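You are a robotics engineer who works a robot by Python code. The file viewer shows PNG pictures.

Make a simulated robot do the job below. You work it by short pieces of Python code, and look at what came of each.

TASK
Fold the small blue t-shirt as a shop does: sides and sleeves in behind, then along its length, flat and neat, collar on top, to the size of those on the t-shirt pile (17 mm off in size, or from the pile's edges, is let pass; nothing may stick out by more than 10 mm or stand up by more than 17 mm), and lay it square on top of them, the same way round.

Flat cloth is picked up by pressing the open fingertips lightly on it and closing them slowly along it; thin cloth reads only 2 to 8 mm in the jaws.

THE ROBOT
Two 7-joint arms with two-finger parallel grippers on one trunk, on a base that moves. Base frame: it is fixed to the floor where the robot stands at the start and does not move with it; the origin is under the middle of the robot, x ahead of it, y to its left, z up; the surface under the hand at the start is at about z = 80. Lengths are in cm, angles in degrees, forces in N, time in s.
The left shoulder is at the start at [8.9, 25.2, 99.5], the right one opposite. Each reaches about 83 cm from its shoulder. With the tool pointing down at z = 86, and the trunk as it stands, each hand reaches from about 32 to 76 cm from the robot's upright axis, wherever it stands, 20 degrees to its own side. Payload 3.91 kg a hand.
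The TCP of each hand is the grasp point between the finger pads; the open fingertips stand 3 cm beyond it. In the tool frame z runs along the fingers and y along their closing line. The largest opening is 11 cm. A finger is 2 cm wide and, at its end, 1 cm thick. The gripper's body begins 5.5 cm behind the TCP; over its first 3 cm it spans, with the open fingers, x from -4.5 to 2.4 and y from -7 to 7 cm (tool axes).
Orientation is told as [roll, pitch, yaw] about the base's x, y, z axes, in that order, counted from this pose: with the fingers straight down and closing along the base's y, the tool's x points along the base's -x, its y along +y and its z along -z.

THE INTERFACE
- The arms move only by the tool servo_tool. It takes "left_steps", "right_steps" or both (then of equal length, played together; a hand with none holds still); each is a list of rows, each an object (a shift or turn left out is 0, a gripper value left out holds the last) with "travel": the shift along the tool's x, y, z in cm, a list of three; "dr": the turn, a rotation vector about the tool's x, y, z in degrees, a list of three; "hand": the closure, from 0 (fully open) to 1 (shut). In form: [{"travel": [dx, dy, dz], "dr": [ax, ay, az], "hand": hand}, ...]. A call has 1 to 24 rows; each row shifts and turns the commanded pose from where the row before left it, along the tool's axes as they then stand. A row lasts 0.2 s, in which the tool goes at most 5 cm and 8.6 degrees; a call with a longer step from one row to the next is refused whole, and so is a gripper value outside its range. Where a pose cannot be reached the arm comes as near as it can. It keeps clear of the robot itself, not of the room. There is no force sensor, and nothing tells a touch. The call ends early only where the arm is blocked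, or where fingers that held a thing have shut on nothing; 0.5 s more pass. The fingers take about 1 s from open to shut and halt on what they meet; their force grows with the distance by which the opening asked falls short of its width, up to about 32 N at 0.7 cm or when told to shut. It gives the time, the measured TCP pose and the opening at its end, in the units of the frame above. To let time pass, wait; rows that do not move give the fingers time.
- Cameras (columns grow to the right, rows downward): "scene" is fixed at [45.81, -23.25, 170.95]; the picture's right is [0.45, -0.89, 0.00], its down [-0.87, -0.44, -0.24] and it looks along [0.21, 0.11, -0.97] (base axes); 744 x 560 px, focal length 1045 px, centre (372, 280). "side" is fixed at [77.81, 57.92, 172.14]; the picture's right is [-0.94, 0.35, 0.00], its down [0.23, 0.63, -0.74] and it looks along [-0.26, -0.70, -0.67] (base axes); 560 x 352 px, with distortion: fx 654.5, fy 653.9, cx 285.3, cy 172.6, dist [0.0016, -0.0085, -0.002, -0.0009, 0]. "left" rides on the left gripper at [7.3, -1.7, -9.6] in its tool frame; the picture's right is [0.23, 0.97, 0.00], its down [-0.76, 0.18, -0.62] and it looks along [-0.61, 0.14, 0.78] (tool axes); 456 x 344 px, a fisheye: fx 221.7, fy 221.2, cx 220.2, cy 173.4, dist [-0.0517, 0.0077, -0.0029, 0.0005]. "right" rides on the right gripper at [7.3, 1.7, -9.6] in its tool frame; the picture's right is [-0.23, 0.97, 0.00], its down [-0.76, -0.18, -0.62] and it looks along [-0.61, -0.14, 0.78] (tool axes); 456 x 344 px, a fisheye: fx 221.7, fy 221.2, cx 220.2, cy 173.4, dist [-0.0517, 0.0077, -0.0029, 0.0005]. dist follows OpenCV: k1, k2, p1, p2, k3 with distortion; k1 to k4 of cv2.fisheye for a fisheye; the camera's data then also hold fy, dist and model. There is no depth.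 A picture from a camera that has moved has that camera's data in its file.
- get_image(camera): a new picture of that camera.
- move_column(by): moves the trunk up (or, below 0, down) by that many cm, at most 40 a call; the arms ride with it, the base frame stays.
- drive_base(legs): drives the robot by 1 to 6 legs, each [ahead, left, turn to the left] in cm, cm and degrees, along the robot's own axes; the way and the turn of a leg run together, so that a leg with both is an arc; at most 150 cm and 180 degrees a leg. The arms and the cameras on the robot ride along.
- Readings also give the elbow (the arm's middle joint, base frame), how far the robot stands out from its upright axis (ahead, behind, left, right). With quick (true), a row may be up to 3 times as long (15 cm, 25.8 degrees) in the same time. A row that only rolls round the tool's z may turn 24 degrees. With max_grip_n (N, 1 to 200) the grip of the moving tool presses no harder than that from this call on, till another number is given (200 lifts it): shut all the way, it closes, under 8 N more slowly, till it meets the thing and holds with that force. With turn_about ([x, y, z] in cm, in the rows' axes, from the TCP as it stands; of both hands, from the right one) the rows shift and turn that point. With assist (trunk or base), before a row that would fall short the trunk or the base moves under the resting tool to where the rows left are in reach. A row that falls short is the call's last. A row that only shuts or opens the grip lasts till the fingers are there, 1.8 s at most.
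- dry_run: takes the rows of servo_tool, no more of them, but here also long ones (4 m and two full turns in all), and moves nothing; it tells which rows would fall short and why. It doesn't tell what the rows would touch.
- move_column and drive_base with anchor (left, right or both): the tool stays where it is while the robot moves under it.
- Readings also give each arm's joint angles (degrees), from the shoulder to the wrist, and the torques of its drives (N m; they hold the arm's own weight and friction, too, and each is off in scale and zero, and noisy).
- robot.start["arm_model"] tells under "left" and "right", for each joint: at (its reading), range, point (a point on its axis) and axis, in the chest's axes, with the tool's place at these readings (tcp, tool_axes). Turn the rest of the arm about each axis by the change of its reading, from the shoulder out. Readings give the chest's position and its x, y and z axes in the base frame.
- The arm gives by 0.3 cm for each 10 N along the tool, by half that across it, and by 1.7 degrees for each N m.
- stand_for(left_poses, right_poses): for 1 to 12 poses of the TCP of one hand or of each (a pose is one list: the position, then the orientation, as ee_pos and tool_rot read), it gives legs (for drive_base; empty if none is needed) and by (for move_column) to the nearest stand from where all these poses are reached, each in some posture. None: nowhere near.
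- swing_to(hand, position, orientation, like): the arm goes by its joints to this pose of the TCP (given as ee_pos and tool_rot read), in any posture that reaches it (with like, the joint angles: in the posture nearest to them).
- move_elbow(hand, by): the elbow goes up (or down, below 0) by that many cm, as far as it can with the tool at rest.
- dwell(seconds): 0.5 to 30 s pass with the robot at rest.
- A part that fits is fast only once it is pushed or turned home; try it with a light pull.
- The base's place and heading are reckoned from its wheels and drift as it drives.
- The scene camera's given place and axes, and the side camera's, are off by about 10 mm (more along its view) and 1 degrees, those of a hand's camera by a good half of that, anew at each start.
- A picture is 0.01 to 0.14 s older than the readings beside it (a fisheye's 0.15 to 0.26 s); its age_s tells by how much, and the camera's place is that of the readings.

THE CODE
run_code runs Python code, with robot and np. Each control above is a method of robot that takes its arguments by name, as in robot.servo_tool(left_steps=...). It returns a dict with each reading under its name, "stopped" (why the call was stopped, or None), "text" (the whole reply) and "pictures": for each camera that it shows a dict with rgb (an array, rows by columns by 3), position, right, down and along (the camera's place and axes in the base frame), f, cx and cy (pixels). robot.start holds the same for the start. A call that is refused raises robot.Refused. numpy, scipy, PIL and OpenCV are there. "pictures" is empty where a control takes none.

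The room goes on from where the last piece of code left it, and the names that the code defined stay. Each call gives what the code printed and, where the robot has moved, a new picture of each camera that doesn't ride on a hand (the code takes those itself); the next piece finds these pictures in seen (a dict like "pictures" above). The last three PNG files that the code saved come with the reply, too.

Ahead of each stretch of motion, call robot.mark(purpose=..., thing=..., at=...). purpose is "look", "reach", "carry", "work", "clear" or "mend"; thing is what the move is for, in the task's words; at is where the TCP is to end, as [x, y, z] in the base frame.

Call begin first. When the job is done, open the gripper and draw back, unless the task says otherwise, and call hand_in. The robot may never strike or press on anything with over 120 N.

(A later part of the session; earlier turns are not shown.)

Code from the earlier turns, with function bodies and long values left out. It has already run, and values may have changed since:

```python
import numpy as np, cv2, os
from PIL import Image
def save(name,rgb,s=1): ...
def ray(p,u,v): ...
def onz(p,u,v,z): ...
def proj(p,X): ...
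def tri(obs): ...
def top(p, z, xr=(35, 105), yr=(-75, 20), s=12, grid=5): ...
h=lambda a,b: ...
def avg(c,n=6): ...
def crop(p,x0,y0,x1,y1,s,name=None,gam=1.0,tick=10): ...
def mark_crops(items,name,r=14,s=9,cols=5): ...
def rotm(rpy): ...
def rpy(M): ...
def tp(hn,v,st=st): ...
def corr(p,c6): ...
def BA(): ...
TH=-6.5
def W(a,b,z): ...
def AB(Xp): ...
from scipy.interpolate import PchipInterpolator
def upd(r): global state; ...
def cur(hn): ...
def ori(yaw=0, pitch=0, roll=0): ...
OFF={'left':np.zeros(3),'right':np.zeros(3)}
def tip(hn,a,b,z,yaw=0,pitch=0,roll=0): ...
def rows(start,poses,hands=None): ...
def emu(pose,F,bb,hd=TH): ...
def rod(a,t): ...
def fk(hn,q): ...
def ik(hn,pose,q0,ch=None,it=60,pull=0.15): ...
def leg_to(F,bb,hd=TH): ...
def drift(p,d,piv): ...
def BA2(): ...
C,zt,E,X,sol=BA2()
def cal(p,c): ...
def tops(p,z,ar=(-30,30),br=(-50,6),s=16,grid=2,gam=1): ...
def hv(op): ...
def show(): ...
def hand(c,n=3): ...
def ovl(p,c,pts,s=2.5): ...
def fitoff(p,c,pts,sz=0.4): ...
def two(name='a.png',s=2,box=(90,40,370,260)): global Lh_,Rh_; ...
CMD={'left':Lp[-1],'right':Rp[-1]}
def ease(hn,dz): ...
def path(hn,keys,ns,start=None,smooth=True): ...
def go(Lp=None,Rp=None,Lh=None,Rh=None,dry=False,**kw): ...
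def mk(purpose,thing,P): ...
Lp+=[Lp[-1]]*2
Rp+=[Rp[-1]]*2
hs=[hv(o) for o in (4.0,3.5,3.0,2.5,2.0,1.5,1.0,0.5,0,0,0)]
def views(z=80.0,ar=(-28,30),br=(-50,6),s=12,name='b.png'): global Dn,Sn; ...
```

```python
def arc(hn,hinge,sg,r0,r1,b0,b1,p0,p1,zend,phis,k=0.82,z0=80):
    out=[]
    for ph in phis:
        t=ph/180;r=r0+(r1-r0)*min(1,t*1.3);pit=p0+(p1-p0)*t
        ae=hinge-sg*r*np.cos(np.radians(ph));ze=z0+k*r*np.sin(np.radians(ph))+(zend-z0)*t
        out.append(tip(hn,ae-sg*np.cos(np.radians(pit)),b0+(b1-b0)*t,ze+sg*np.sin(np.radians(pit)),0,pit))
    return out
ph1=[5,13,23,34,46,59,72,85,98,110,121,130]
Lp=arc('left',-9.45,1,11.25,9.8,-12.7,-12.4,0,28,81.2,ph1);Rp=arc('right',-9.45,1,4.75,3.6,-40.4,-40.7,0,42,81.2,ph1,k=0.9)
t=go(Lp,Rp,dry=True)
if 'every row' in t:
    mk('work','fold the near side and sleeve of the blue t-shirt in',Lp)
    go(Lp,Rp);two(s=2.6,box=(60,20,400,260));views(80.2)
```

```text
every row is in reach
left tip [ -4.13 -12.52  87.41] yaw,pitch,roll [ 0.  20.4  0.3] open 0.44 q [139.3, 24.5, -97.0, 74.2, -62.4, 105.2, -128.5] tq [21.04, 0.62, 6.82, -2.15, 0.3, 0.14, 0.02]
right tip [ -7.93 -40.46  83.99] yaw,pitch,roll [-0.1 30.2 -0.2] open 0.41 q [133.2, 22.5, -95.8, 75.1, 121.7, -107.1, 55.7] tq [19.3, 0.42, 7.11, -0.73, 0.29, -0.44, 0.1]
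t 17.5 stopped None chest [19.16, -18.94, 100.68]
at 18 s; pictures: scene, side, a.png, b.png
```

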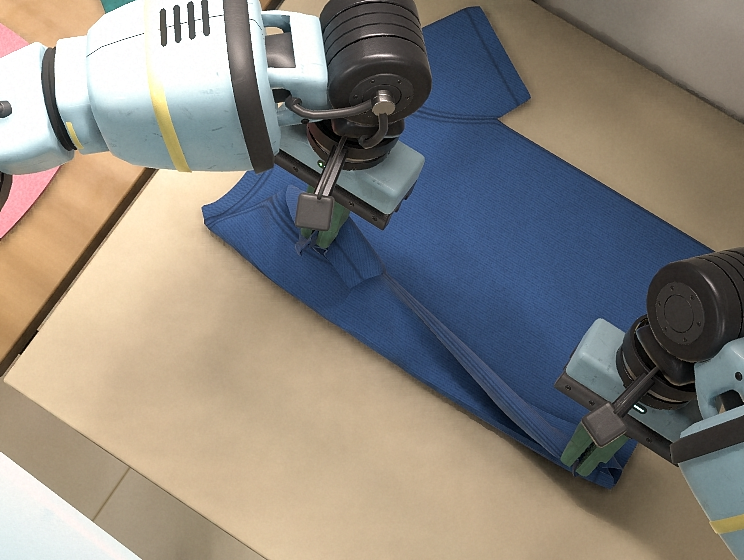

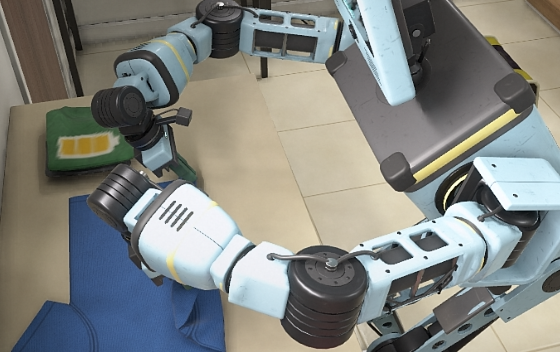

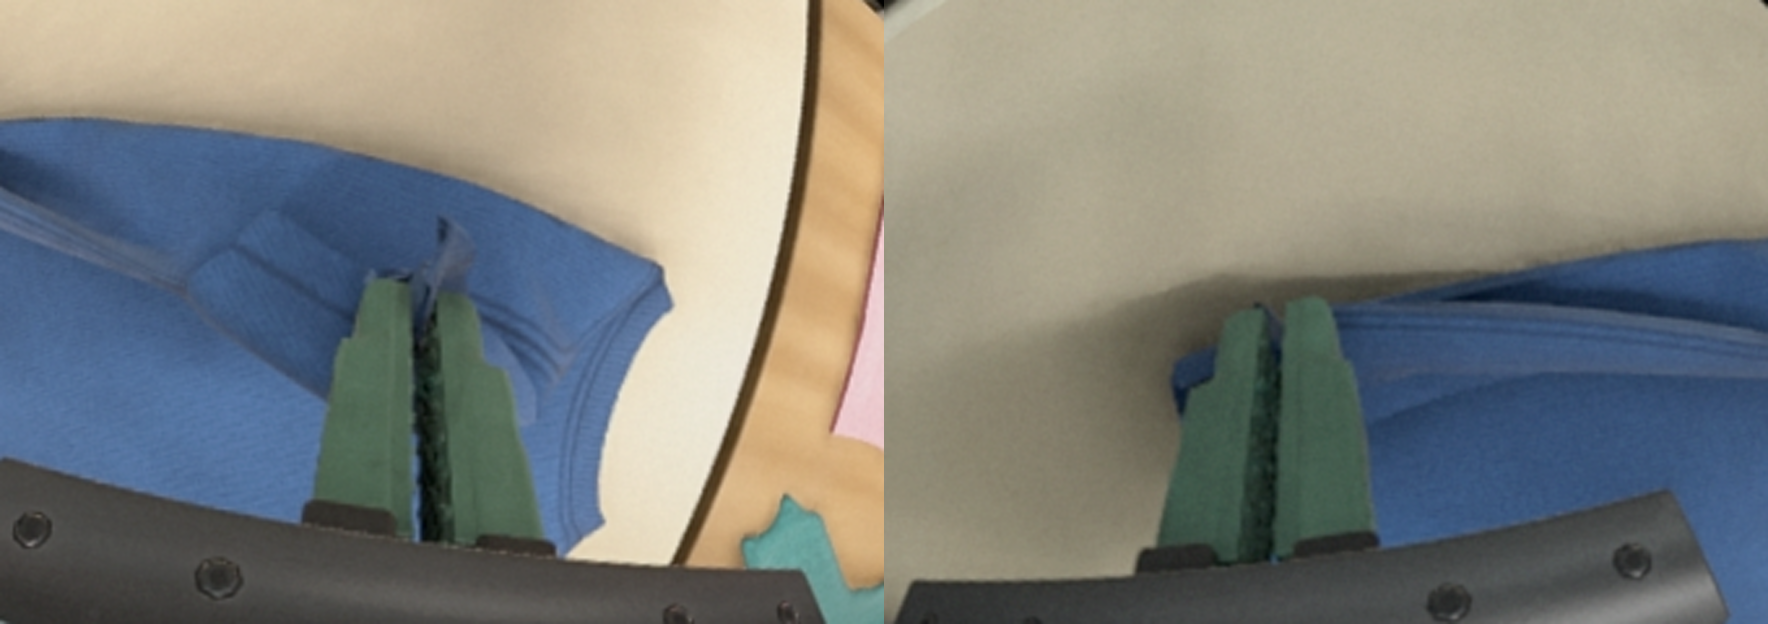

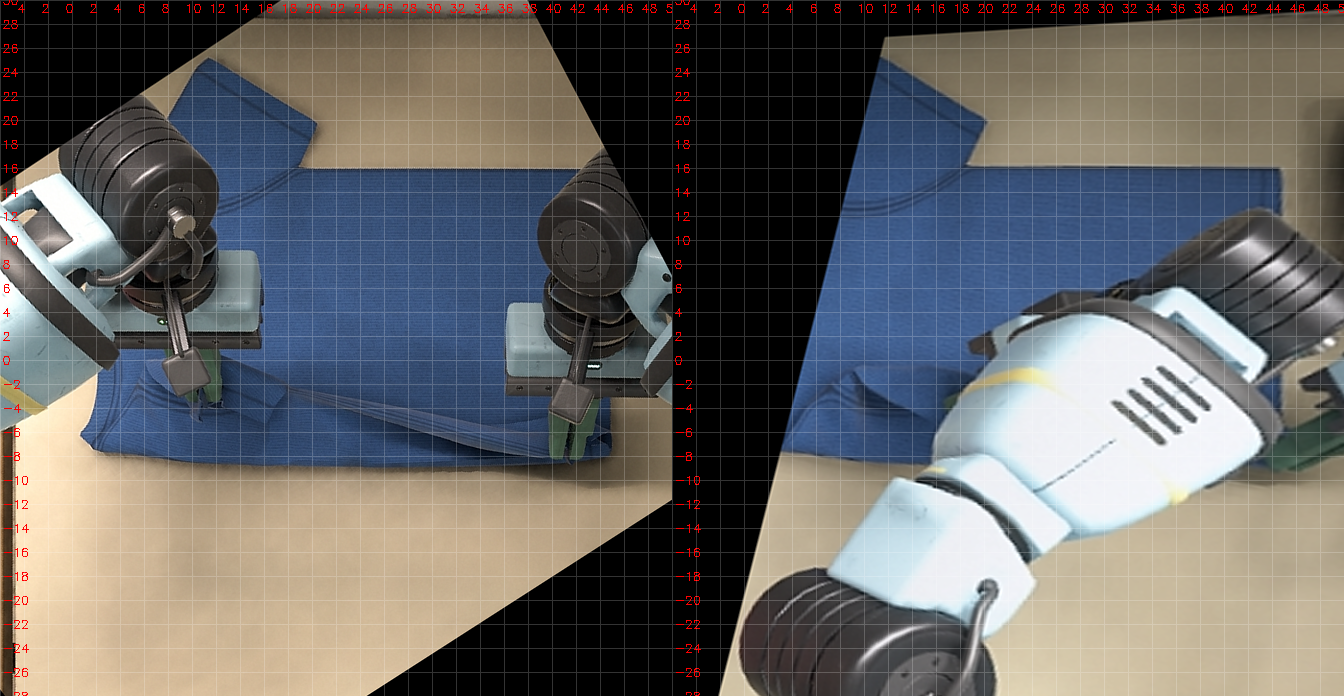

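```python
crop(Sn,190,150,420,330,5,'a.png',0.7,20);crop(Sn,420,320,660,510,5,'b.png',0.7,20)
Image.fromarray(np.hstack([crop(Lh_,0,0,456,260,2,None,0.7,0),crop(Rh_,0,0,456,260,2,None,0.7,0)])).save('c.png')
```

```text
at 18 s; pictures: a.png, b.png, c.png
```

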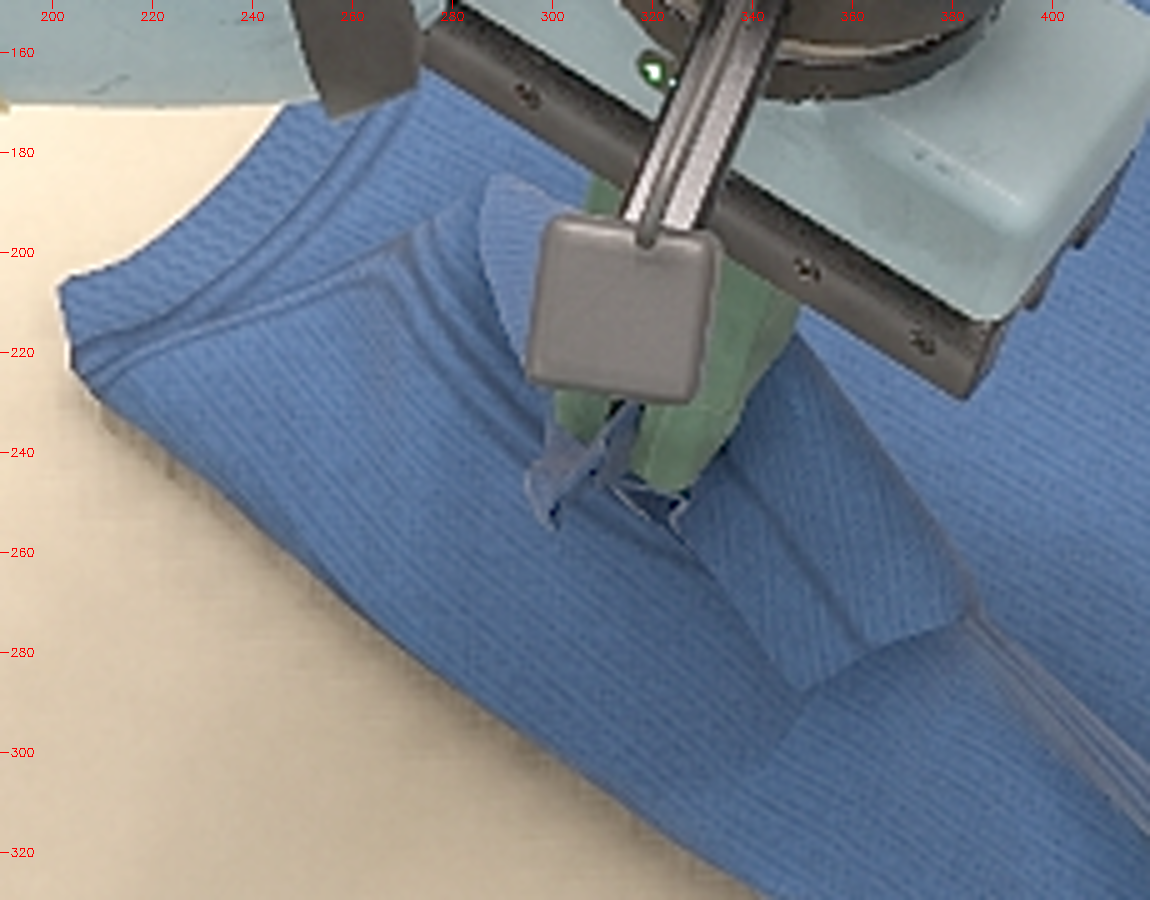

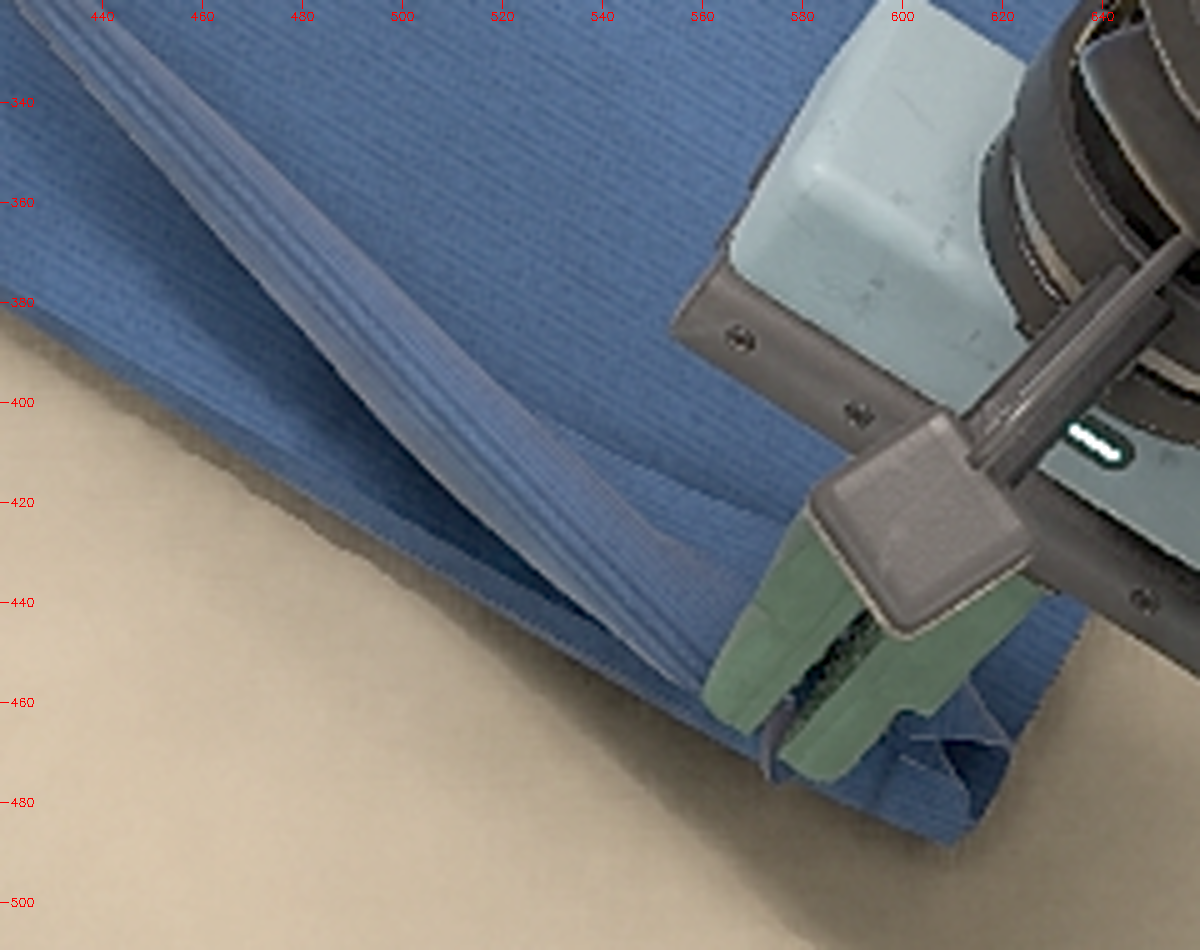

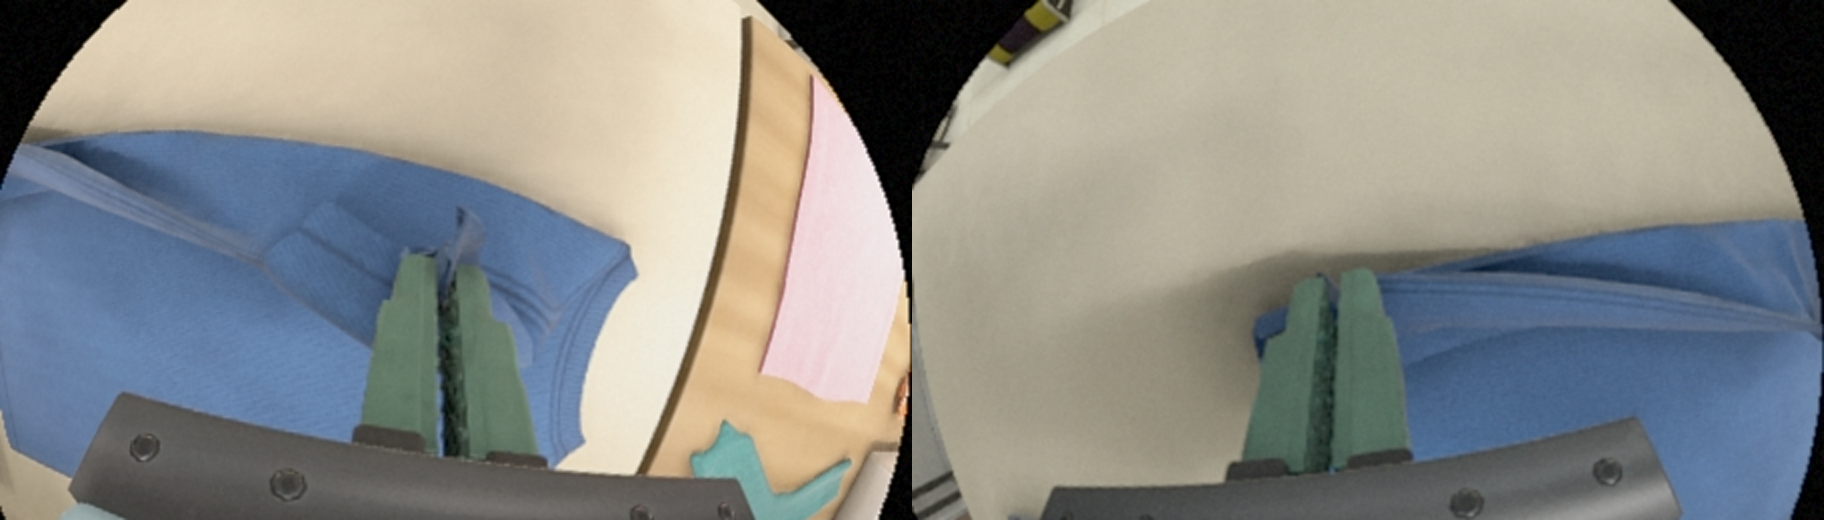

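```python
def hc(p,c):
    q=corr(p,C[c]);q['position']=q['position']-OFF[c]+[0,0,HZ[c]];return q
HZ={'left':0.44,'right':0.21}
Lq,Rq=hc(Lh_,'left'),hc(Rh_,'right')
def T(*o):
    Xp,e=tri(o);return AB(Xp),e
print('shoulder',T((Sn,270,197),(Lq,281,168)))
print('pit',T((Sn,384,272),(Lq,132.5,133)))
print('cufflow',T((Sn,350,287),(Lq,165,101)))
print('foldshoulder',T((Sn,209,229),(Lq,314,122)))
print('collar',T((Sn,201,206),(Lq,318.5,137.5)))
print('hemfold',T((Sn,610,488),(Rq,171,159)))
print('tab',T((Sn,300,255),(Lq,229,103)))
```

```text
shoulder (array([-2.94, -6.56, 85.1 ]), [0.25, 0.25])
pit (array([ -3.49, -18.61,  85.8 ]), [0.14, 0.14])
cufflow (array([ -6.03, -16.76,  84.63]), [0.03, 0.03])
foldshoulder (array([-7.55, -2.54, 81.1 ]), [0.25, 0.25])
collar (array([-5.95, -0.3 , 79.44]), [0.09, 0.09])
hemfold (array([ -7.93, -44.64,  80.96]), [0.09, 0.09])
tab (array([ -6.78, -12.36,  88.29]), [0.08, 0.08])
at 18 s; pictures: none, as the robot has not moved
```

```python
Lp=path('left',[(-2.9,-12.4,84.6,0,25),(-2.2,-12.4,82.0,0,29)],[3,4]);Rp=path('right',[(-7.6,-40.8,83.2,0,37),(-7.4,-40.9,82.3,0,43)],[3,4])
t=go(Lp,Rp,dry=True)
if 'every row' in t:
    mk('work','lay the near side of the blue t-shirt down',Lp)
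    go(Lp,Rp);two('c.png',s=2,box=(0,0,456,260));Sn=cal(avg('scene',2),'scene');Image.fromarray(tops(Sn,80.6,(-16,20),(-50,4),22,gam=.7)).save('b.png')
```

```text
every row is in reach
left tip [ -2.24 -12.39  82.01] yaw,pitch,roll [ 0.  28.9  0.1] open 0.44 q [132.1, 17.9, -98.9, 58.6, -62.3, 108.9, -137.2] tq [22.15, 0.73, 5.38, -1.7, 0.35, 0.36, 0.07]
right tip [ -7.35 -40.81  82.39] yaw,pitch,roll [-0.4 42.6 -0.2] open 0.41 q [132.3, 15.9, -104.7, 59.7, 131.6, -113.2, 46.6] tq [19.63, 0.6, 6.32, -1.06, 0.3, -0.48, 0.06]
t 19.6 stopped None chest [19.18, -18.96, 100.59]
at 20 s; pictures: scene, side, c.png, b.png
```

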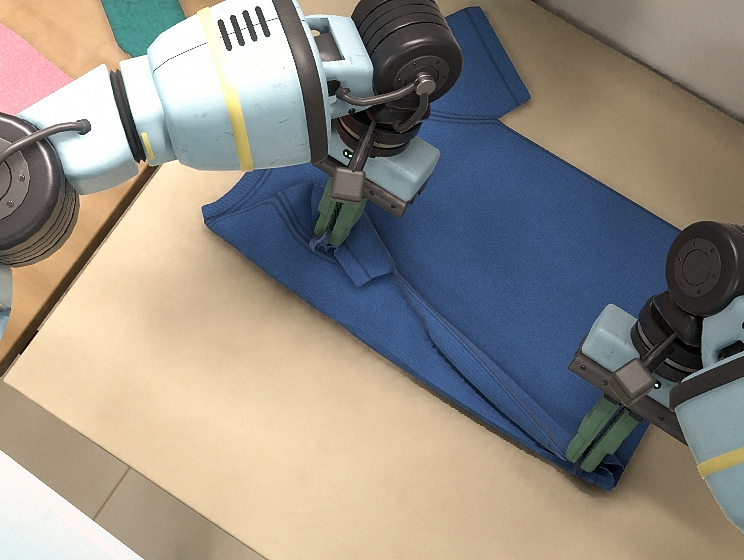

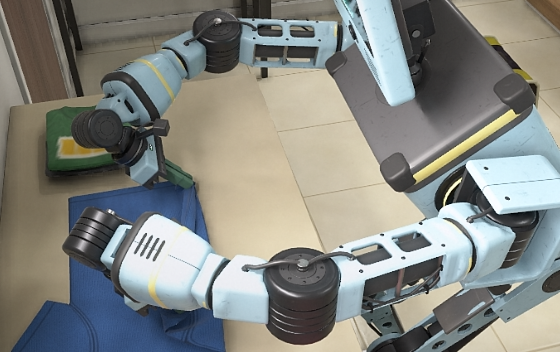

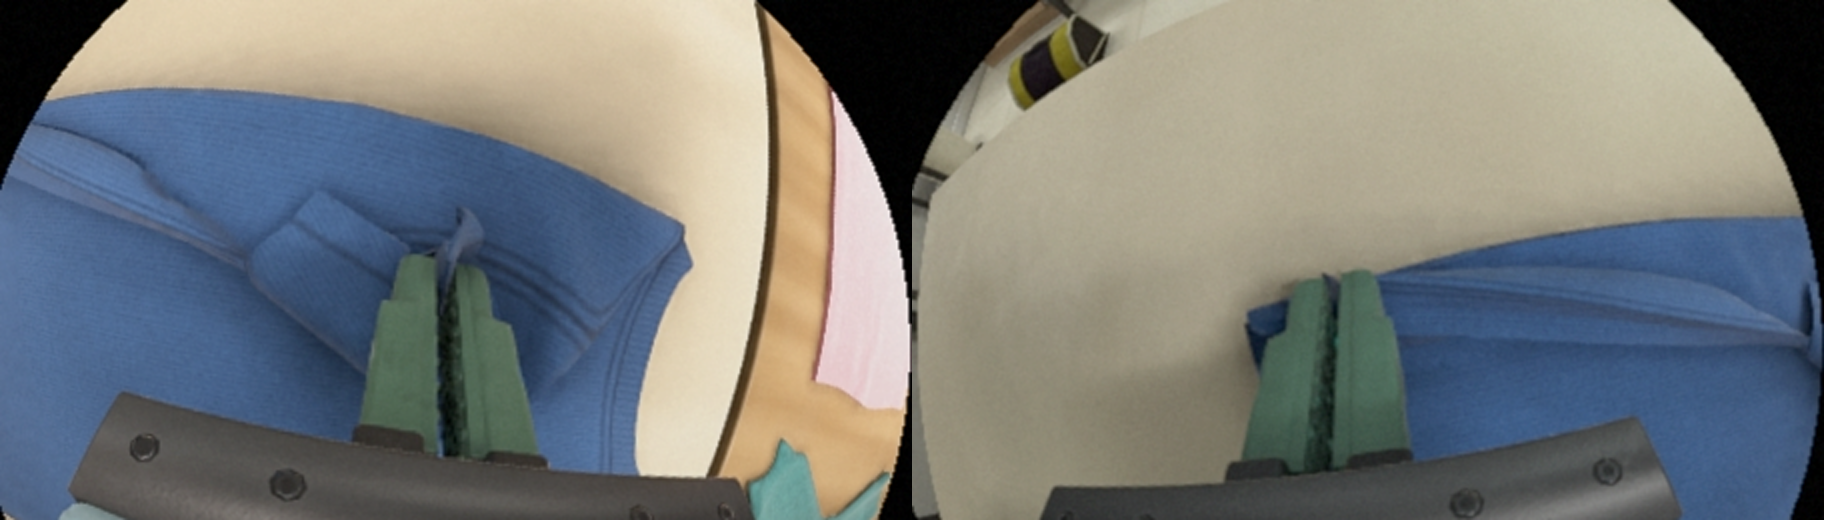

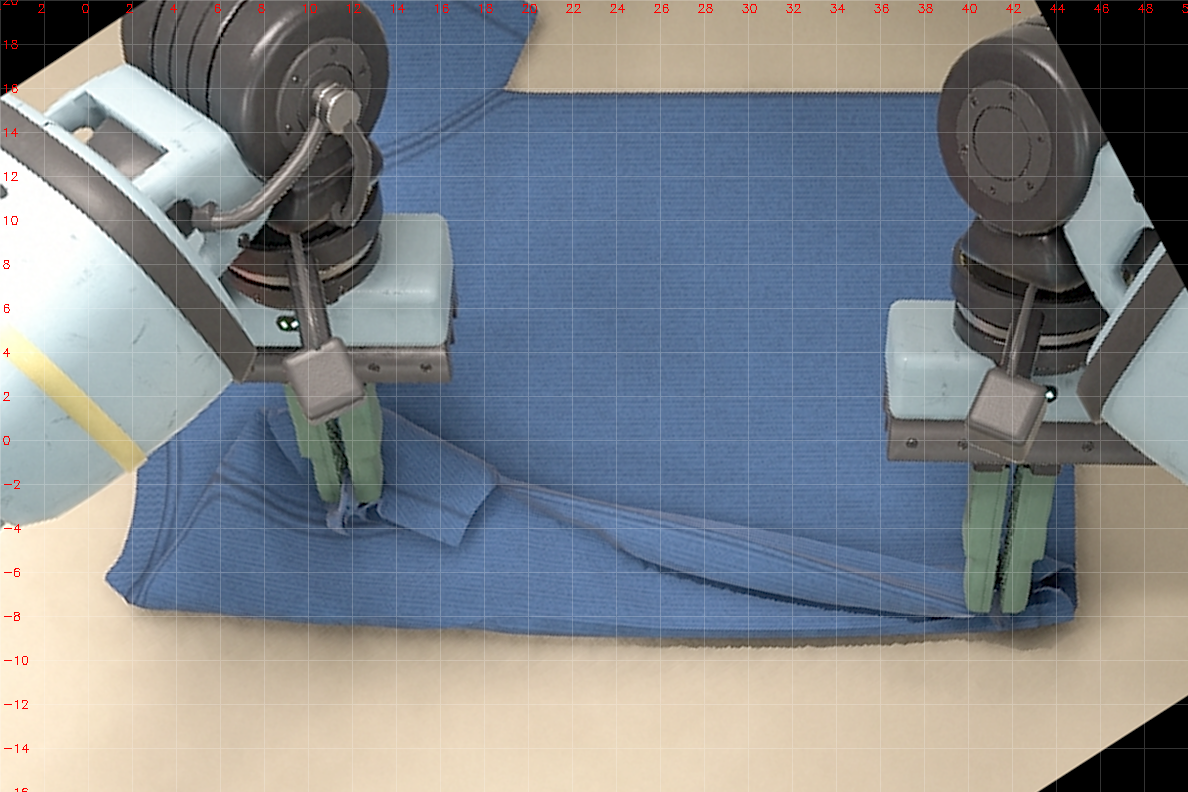

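```python
Lp=path('left',[(-4.2,-12.0,85.6,0,29),(-6.2,-11.5,86.2,0,29),(-5.4,-11.3,84.0,0,31),(-4.8,-11.3,82.3,0,33)],[3,2,3,3])
Rp=path('right',[(-8.2,-40.8,83.4,0,42),(-9.0,-40.8,83.6,0,42),(-8.8,-40.8,82.9,0,43),(-8.5,-40.8,82.3,0,44)],[3,2,3,3])
t=go(Lp,Rp,dry=True)
def look(z=80.6,ar=(-16,20),br=(-50,4),s=22):
    global Sn
    two('c.png',s=2,box=(0,0,456,260));Sn=cal(avg('scene',2),'scene');Image.fromarray(tops(Sn,z,ar,br,s,gam=.7)).save('b.png')
if 'every row' in t:
    mk('work','set the near fold of the blue t-shirt on its line',Lp)
    go(Lp,Rp);look()
```

```text
every row is in reach
left tip [ -4.88 -11.34  82.36] yaw,pitch,roll [-0.1 32.8  0. ] open 0.44 q [135.7, 20.9, -106.1, 64.8, -54.2, 107.0, -136.4] tq [21.86, 1.54, 6.35, -2.27, 0.23, 0.4, 0.0]
right tip [ -8.47 -40.64  82.4 ] yaw,pitch,roll [-0.  43.7 -0.1] open 0.41 q [131.6, 17.0, -103.5, 62.8, 131.8, -113.0, 48.6] tq [19.76, 0.7, 6.46, -1.02, 0.41, -0.55, 0.06]
t 22.2 stopped None chest [19.16, -18.93, 100.7]
at 22 s; pictures: scene, side, c.png, b.png
```

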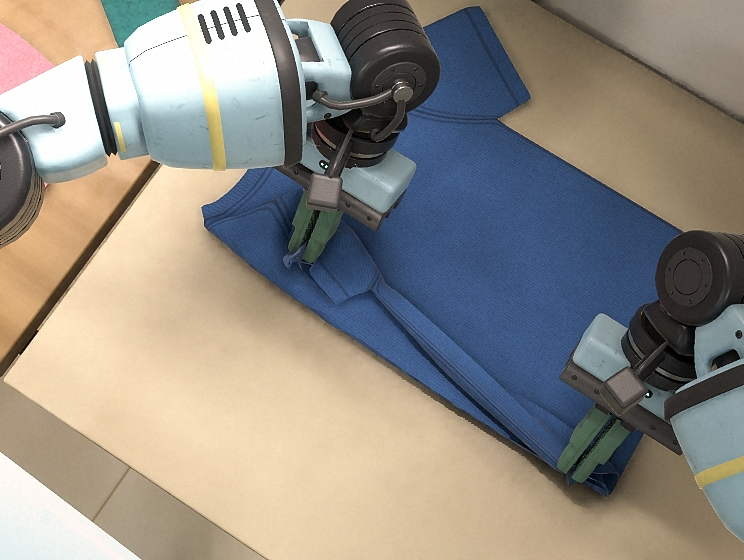

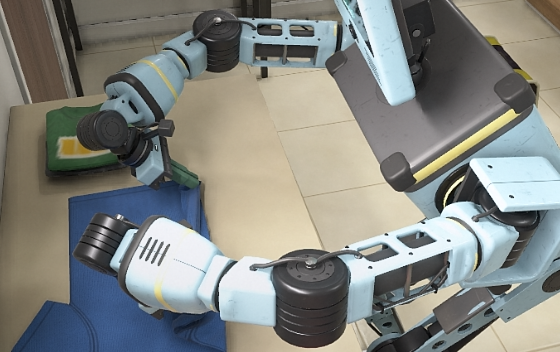

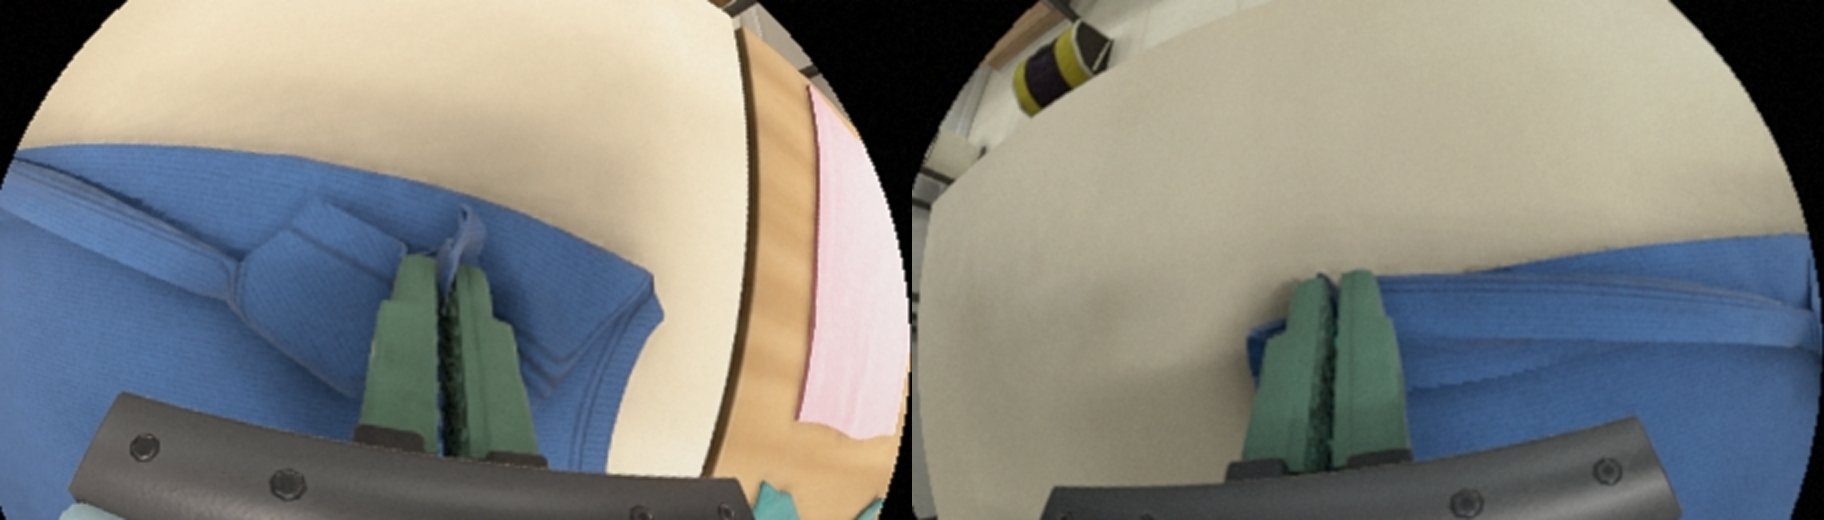

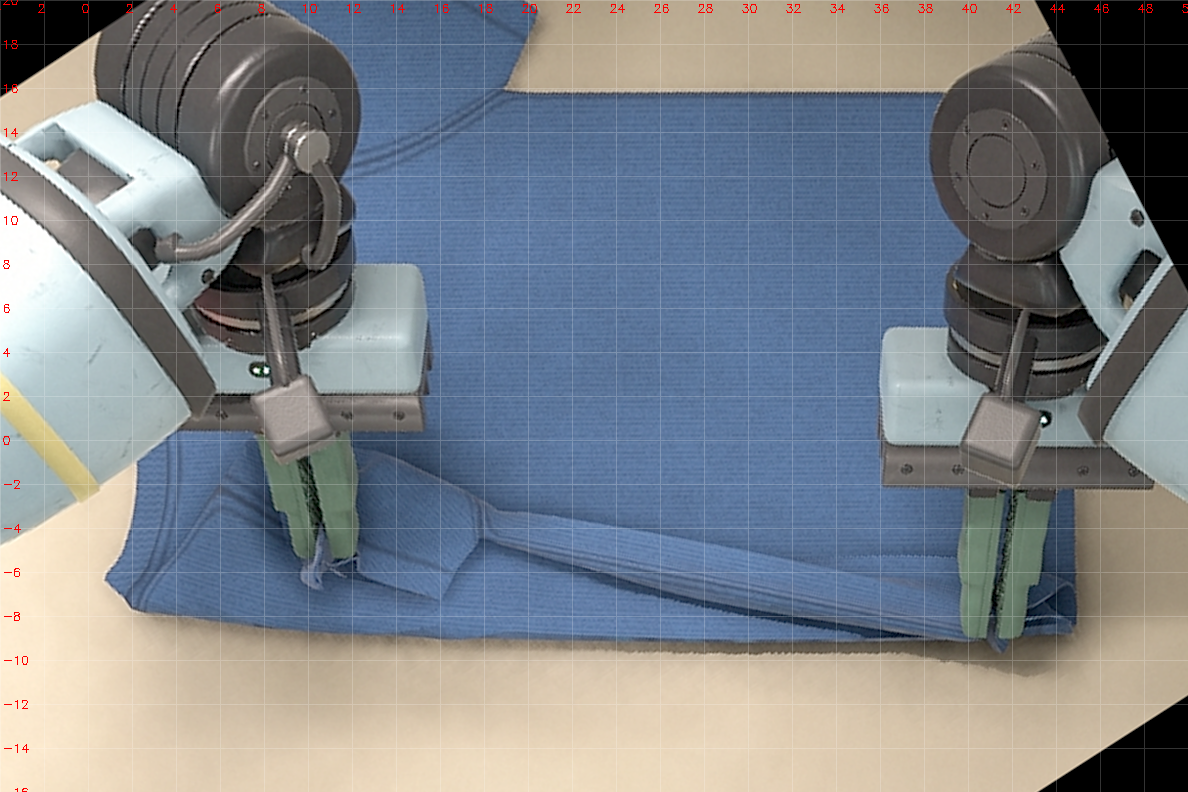

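```python
Lp=path('left',[(-2.0,-12.2,83.3,0,30),(0.8,-12.8,82.2,0,27)],[4,4])
Rp=path('right',[(-7.2,-41.0,82.7,0,42),(-5.8,-41.3,82.0,0,40)],[4,4])
t=go(Lp,Rp,dry=True)
if 'every row' in t:
    mk('work','lay the near side of the blue t-shirt flat',Lp)
    go(Lp,Rp);look()
```

```text
every row is in reach
left tip [  0.74 -12.77  82.22] yaw,pitch,roll [-0.  27.1  0.2] open 0.44 q [134.2, 11.5, -105.8, 46.2, -59.4, 108.2, -145.2] tq [22.71, 0.59, 4.77, -2.89, 0.24, 0.47, -0.02]
right tip [ -5.8  -41.2   82.13] yaw,pitch,roll [ 0.  39.8  0.1] open 0.41 q [131.6, 15.1, -103.2, 56.7, 127.9, -113.2, 44.3] tq [20.35, 0.96, 6.03, -0.98, 0.32, -0.52, 0.09]
t 24.3 stopped None chest [19.15, -18.92, 100.7]
at 24 s; pictures: scene, side, c.png, b.png
```

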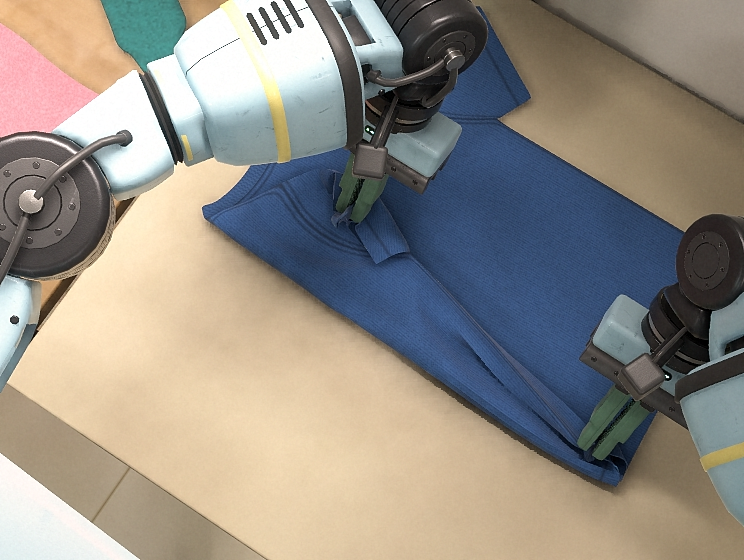

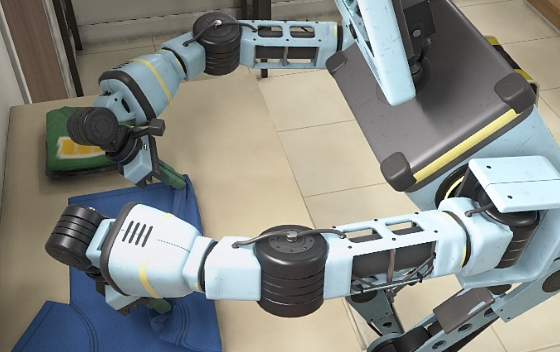

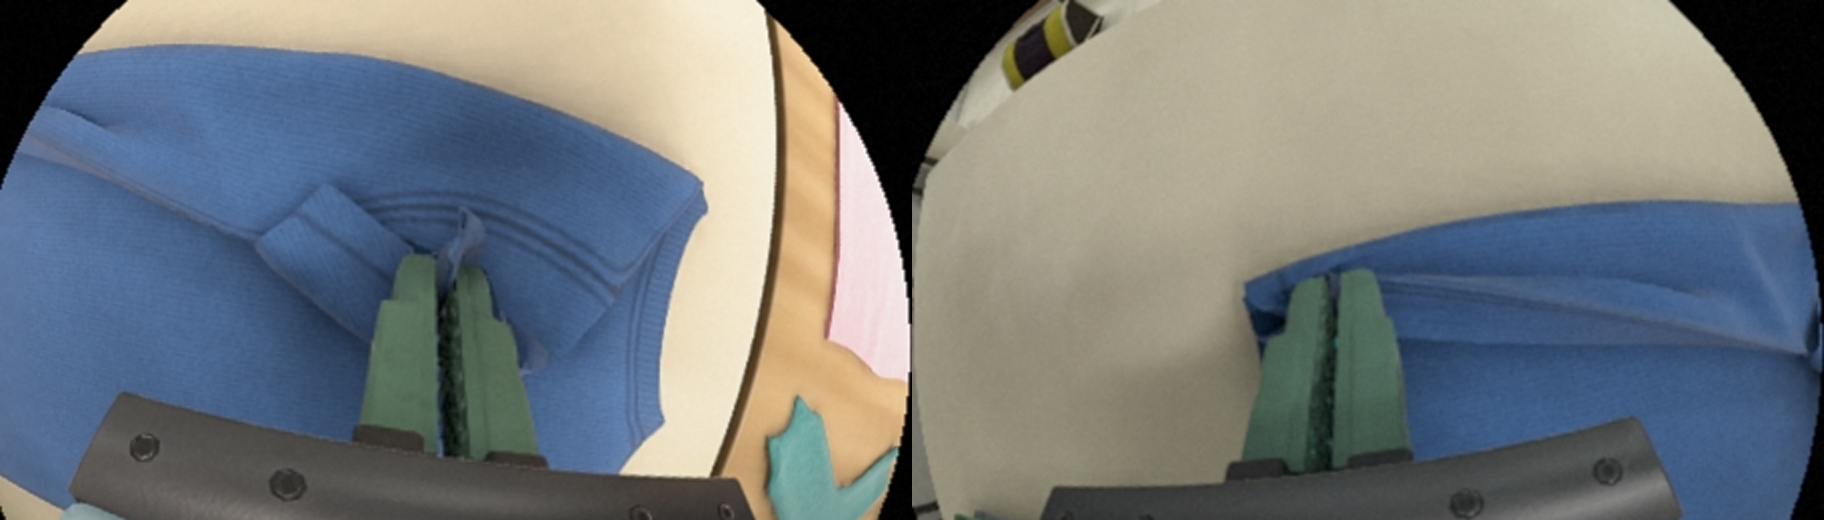

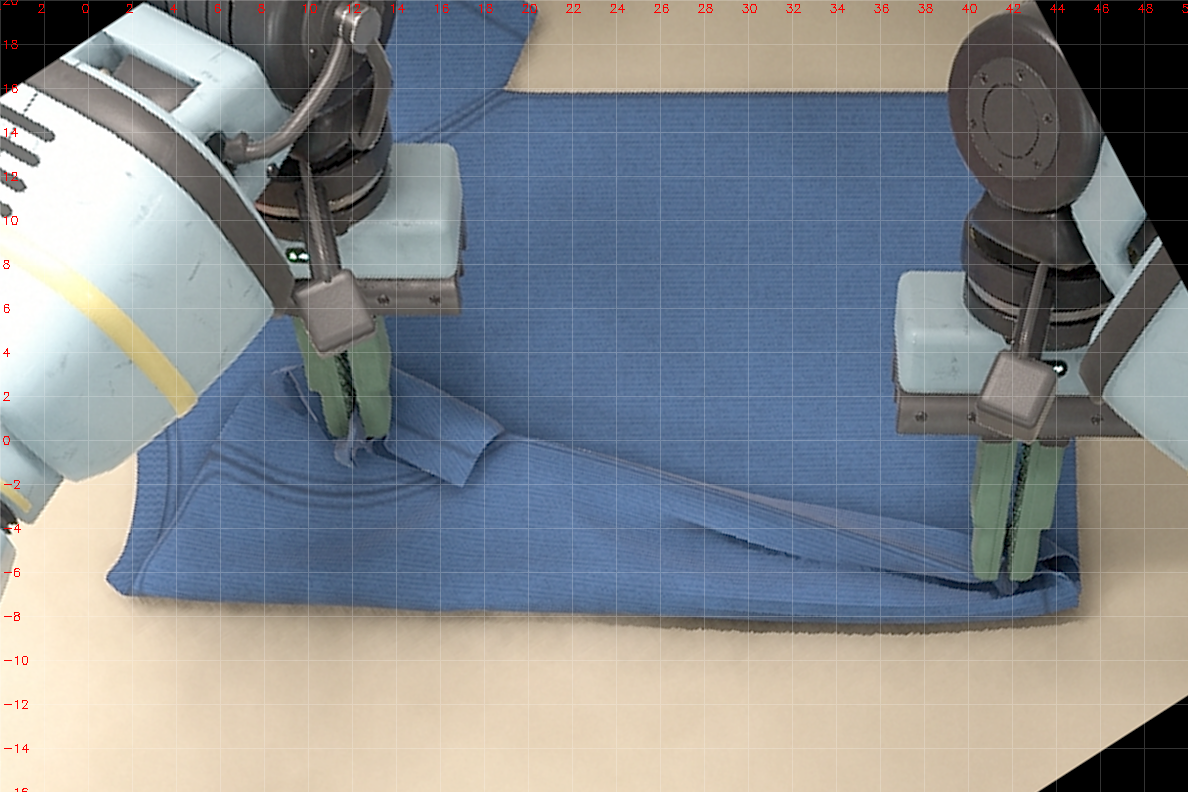

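```python
Lp=path('left',[(-3.5,-12.2,87.0,0,24),(-9.0,-11.8,88.3,0,18),(-11.0,-11.6,86.8,0,18),(-8.5,-11.4,86.2,0,27),(-6.3,-11.4,85.8,0,36)],[4,3,3,3,3])
Rp=path('right',[(-8.2,-41.0,84.2,0,36),(-11.3,-40.6,84.8,0,28),(-12.3,-40.4,83.9,0,28),(-10.9,-40.4,83.6,0,36),(-9.6,-40.4,83.3,0,44)],[4,3,3,3,3])
t=go(Lp,Rp,dry=True)
if 'every row' in t:
    mk('mend','near fold of the blue t-shirt',Lp)
    go(Lp,Rp);look()
```

```text
every row is in reach
left tip [ -6.35 -11.4   85.83] yaw,pitch,roll [ 0.5 36.   0.4] open 0.44 q [139.0, 21.2, -106.8, 65.9, -49.1, 110.7, -134.1] tq [21.41, 1.04, 5.78, -2.68, 0.32, 0.42, 0.09]
right tip [ -9.62 -40.29  83.37] yaw,pitch,roll [-0.3 43.9  0. ] open 0.41 q [133.4, 18.3, -104.4, 66.8, 134.3, -111.5, 51.0] tq [19.77, 0.79, 6.78, -1.01, 0.38, -0.44, 0.1]
t 28.0 stopped None chest [19.15, -18.93, 100.73]
at 28 s; pictures: scene, side, c.png, b.png
```

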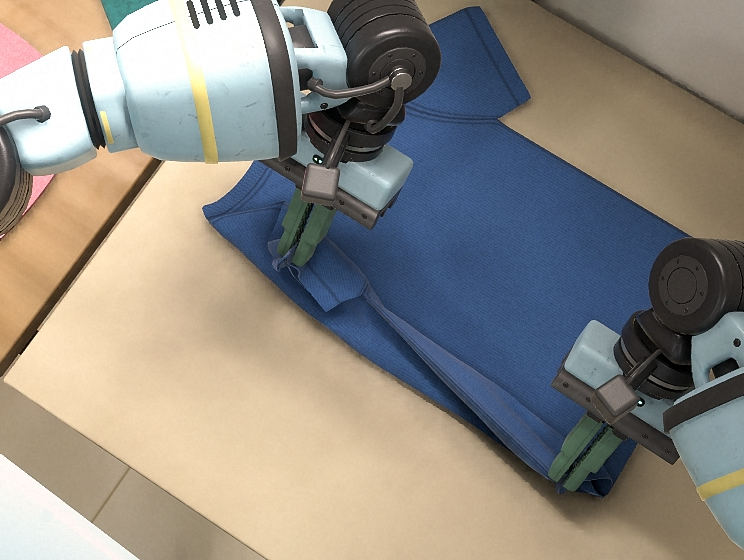

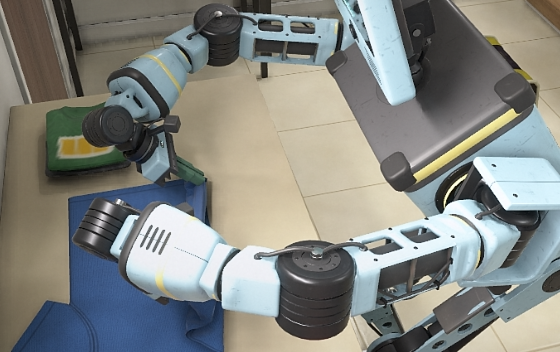

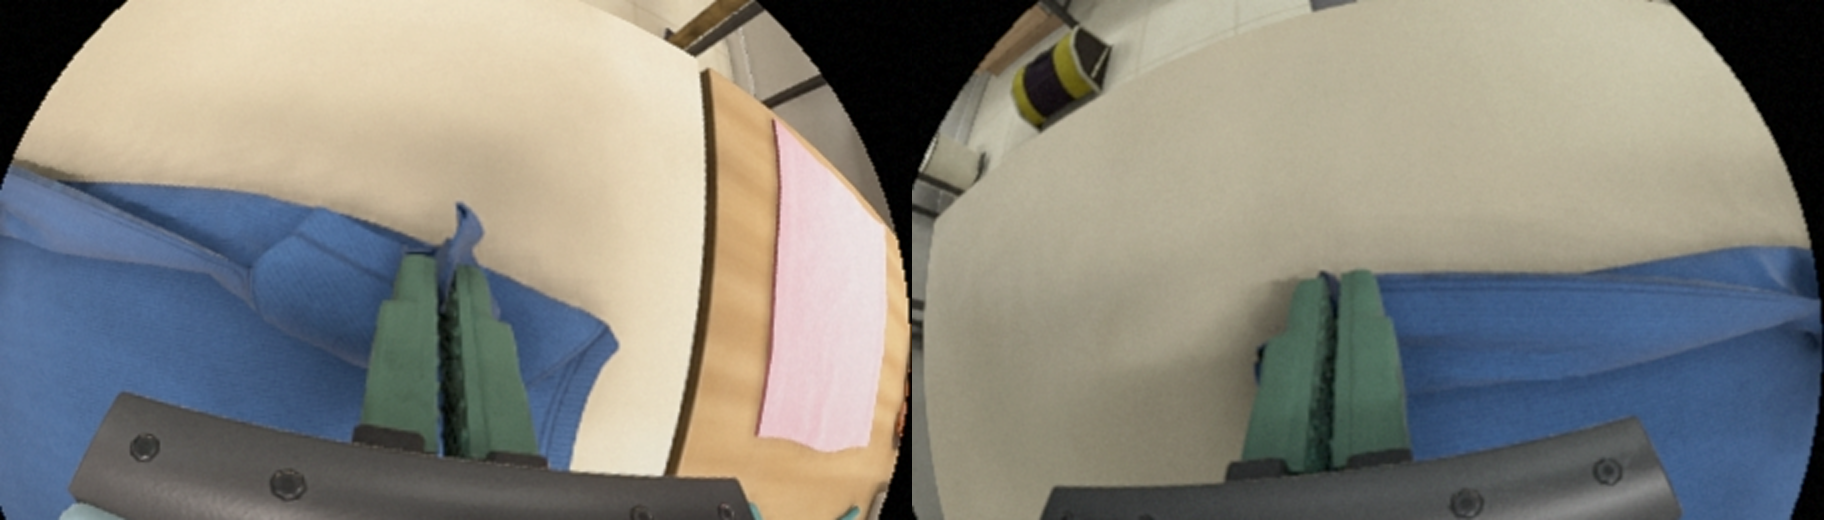

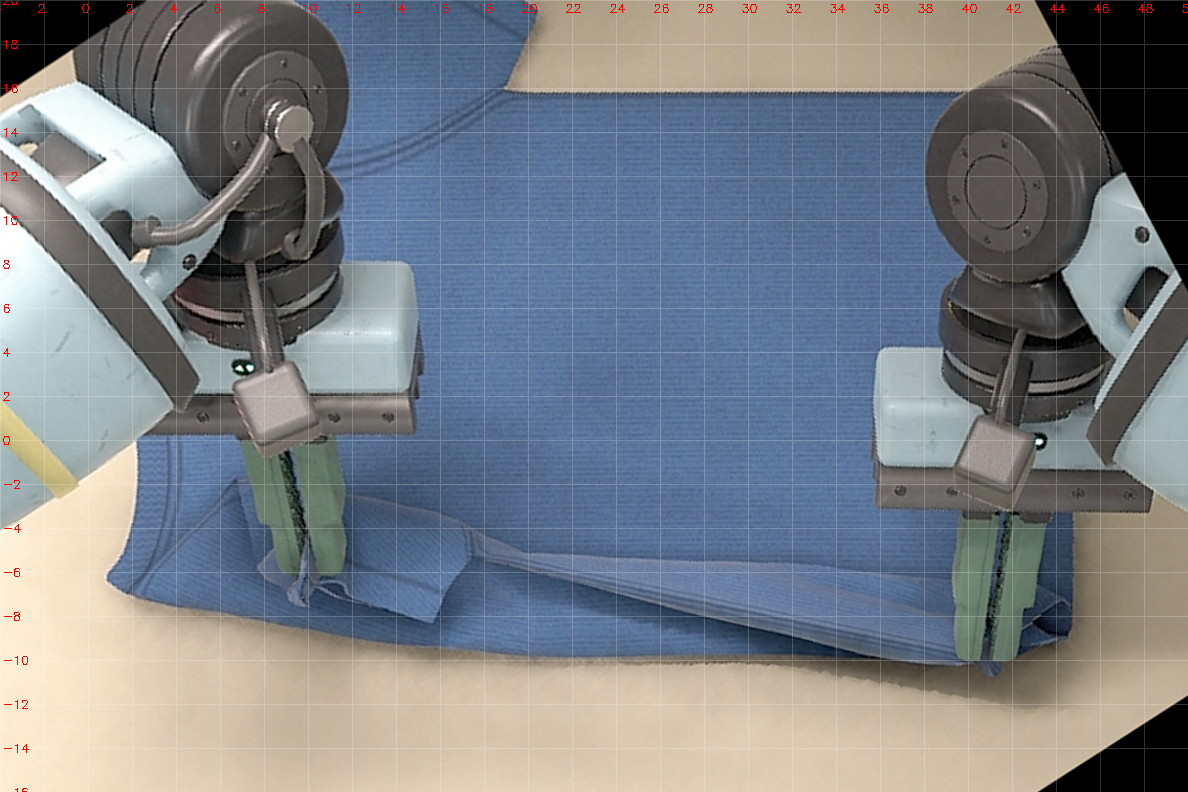

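```python
Lp=path('left',[(-11.5,-11.8,87.5,0,22),(-17.5,-12.3,85.6,0,8),(-20.6,-12.5,82.5,0,0),(-17.0,-12.0,85.0,0,10),(-12.0,-11.4,85.7,0,24),(-7.0,-11.2,84.8,0,37)],[3,3,3,3,4,4])
Rp=path('right',[(-11.3,-40.4,83.8,0,34),(-13.2,-40.4,83.2,0,22),(-14.2,-40.4,82.2,0,16),(-13.0,-40.4,83.0,0,24),(-11.4,-40.4,83.3,0,34),(-9.6,-40.3,83.0,0,44)],[3,3,3,3,4,4])
t=go(Lp,Rp,dry=True)
if 'every row' in t:
    mk('mend','near shoulder fold of the blue t-shirt',Lp)
    go(Lp,Rp);look()
```

```text
every row is in reach
left tip [ -7.11 -11.22  84.8 ] yaw,pitch,roll [ 0.  37.1 -0.1] open 0.44 q [137.4, 22.6, -105.6, 68.0, -49.7, 110.4, -133.2] tq [21.29, 0.64, 6.07, -2.0, 0.41, 0.41, 0.02]
right tip [ -9.64 -40.23  83.06] yaw,pitch,roll [-0.1 44.   0.1] open 0.41 q [132.8, 18.2, -103.8, 66.7, 133.9, -111.6, 51.1] tq [19.61, -0.17, 7.13, -1.32, 0.57, -0.6, 0.01]
t 32.5 stopped None chest [19.17, -18.94, 100.68]
at 33 s; pictures: scene, side, c.png, b.png
```

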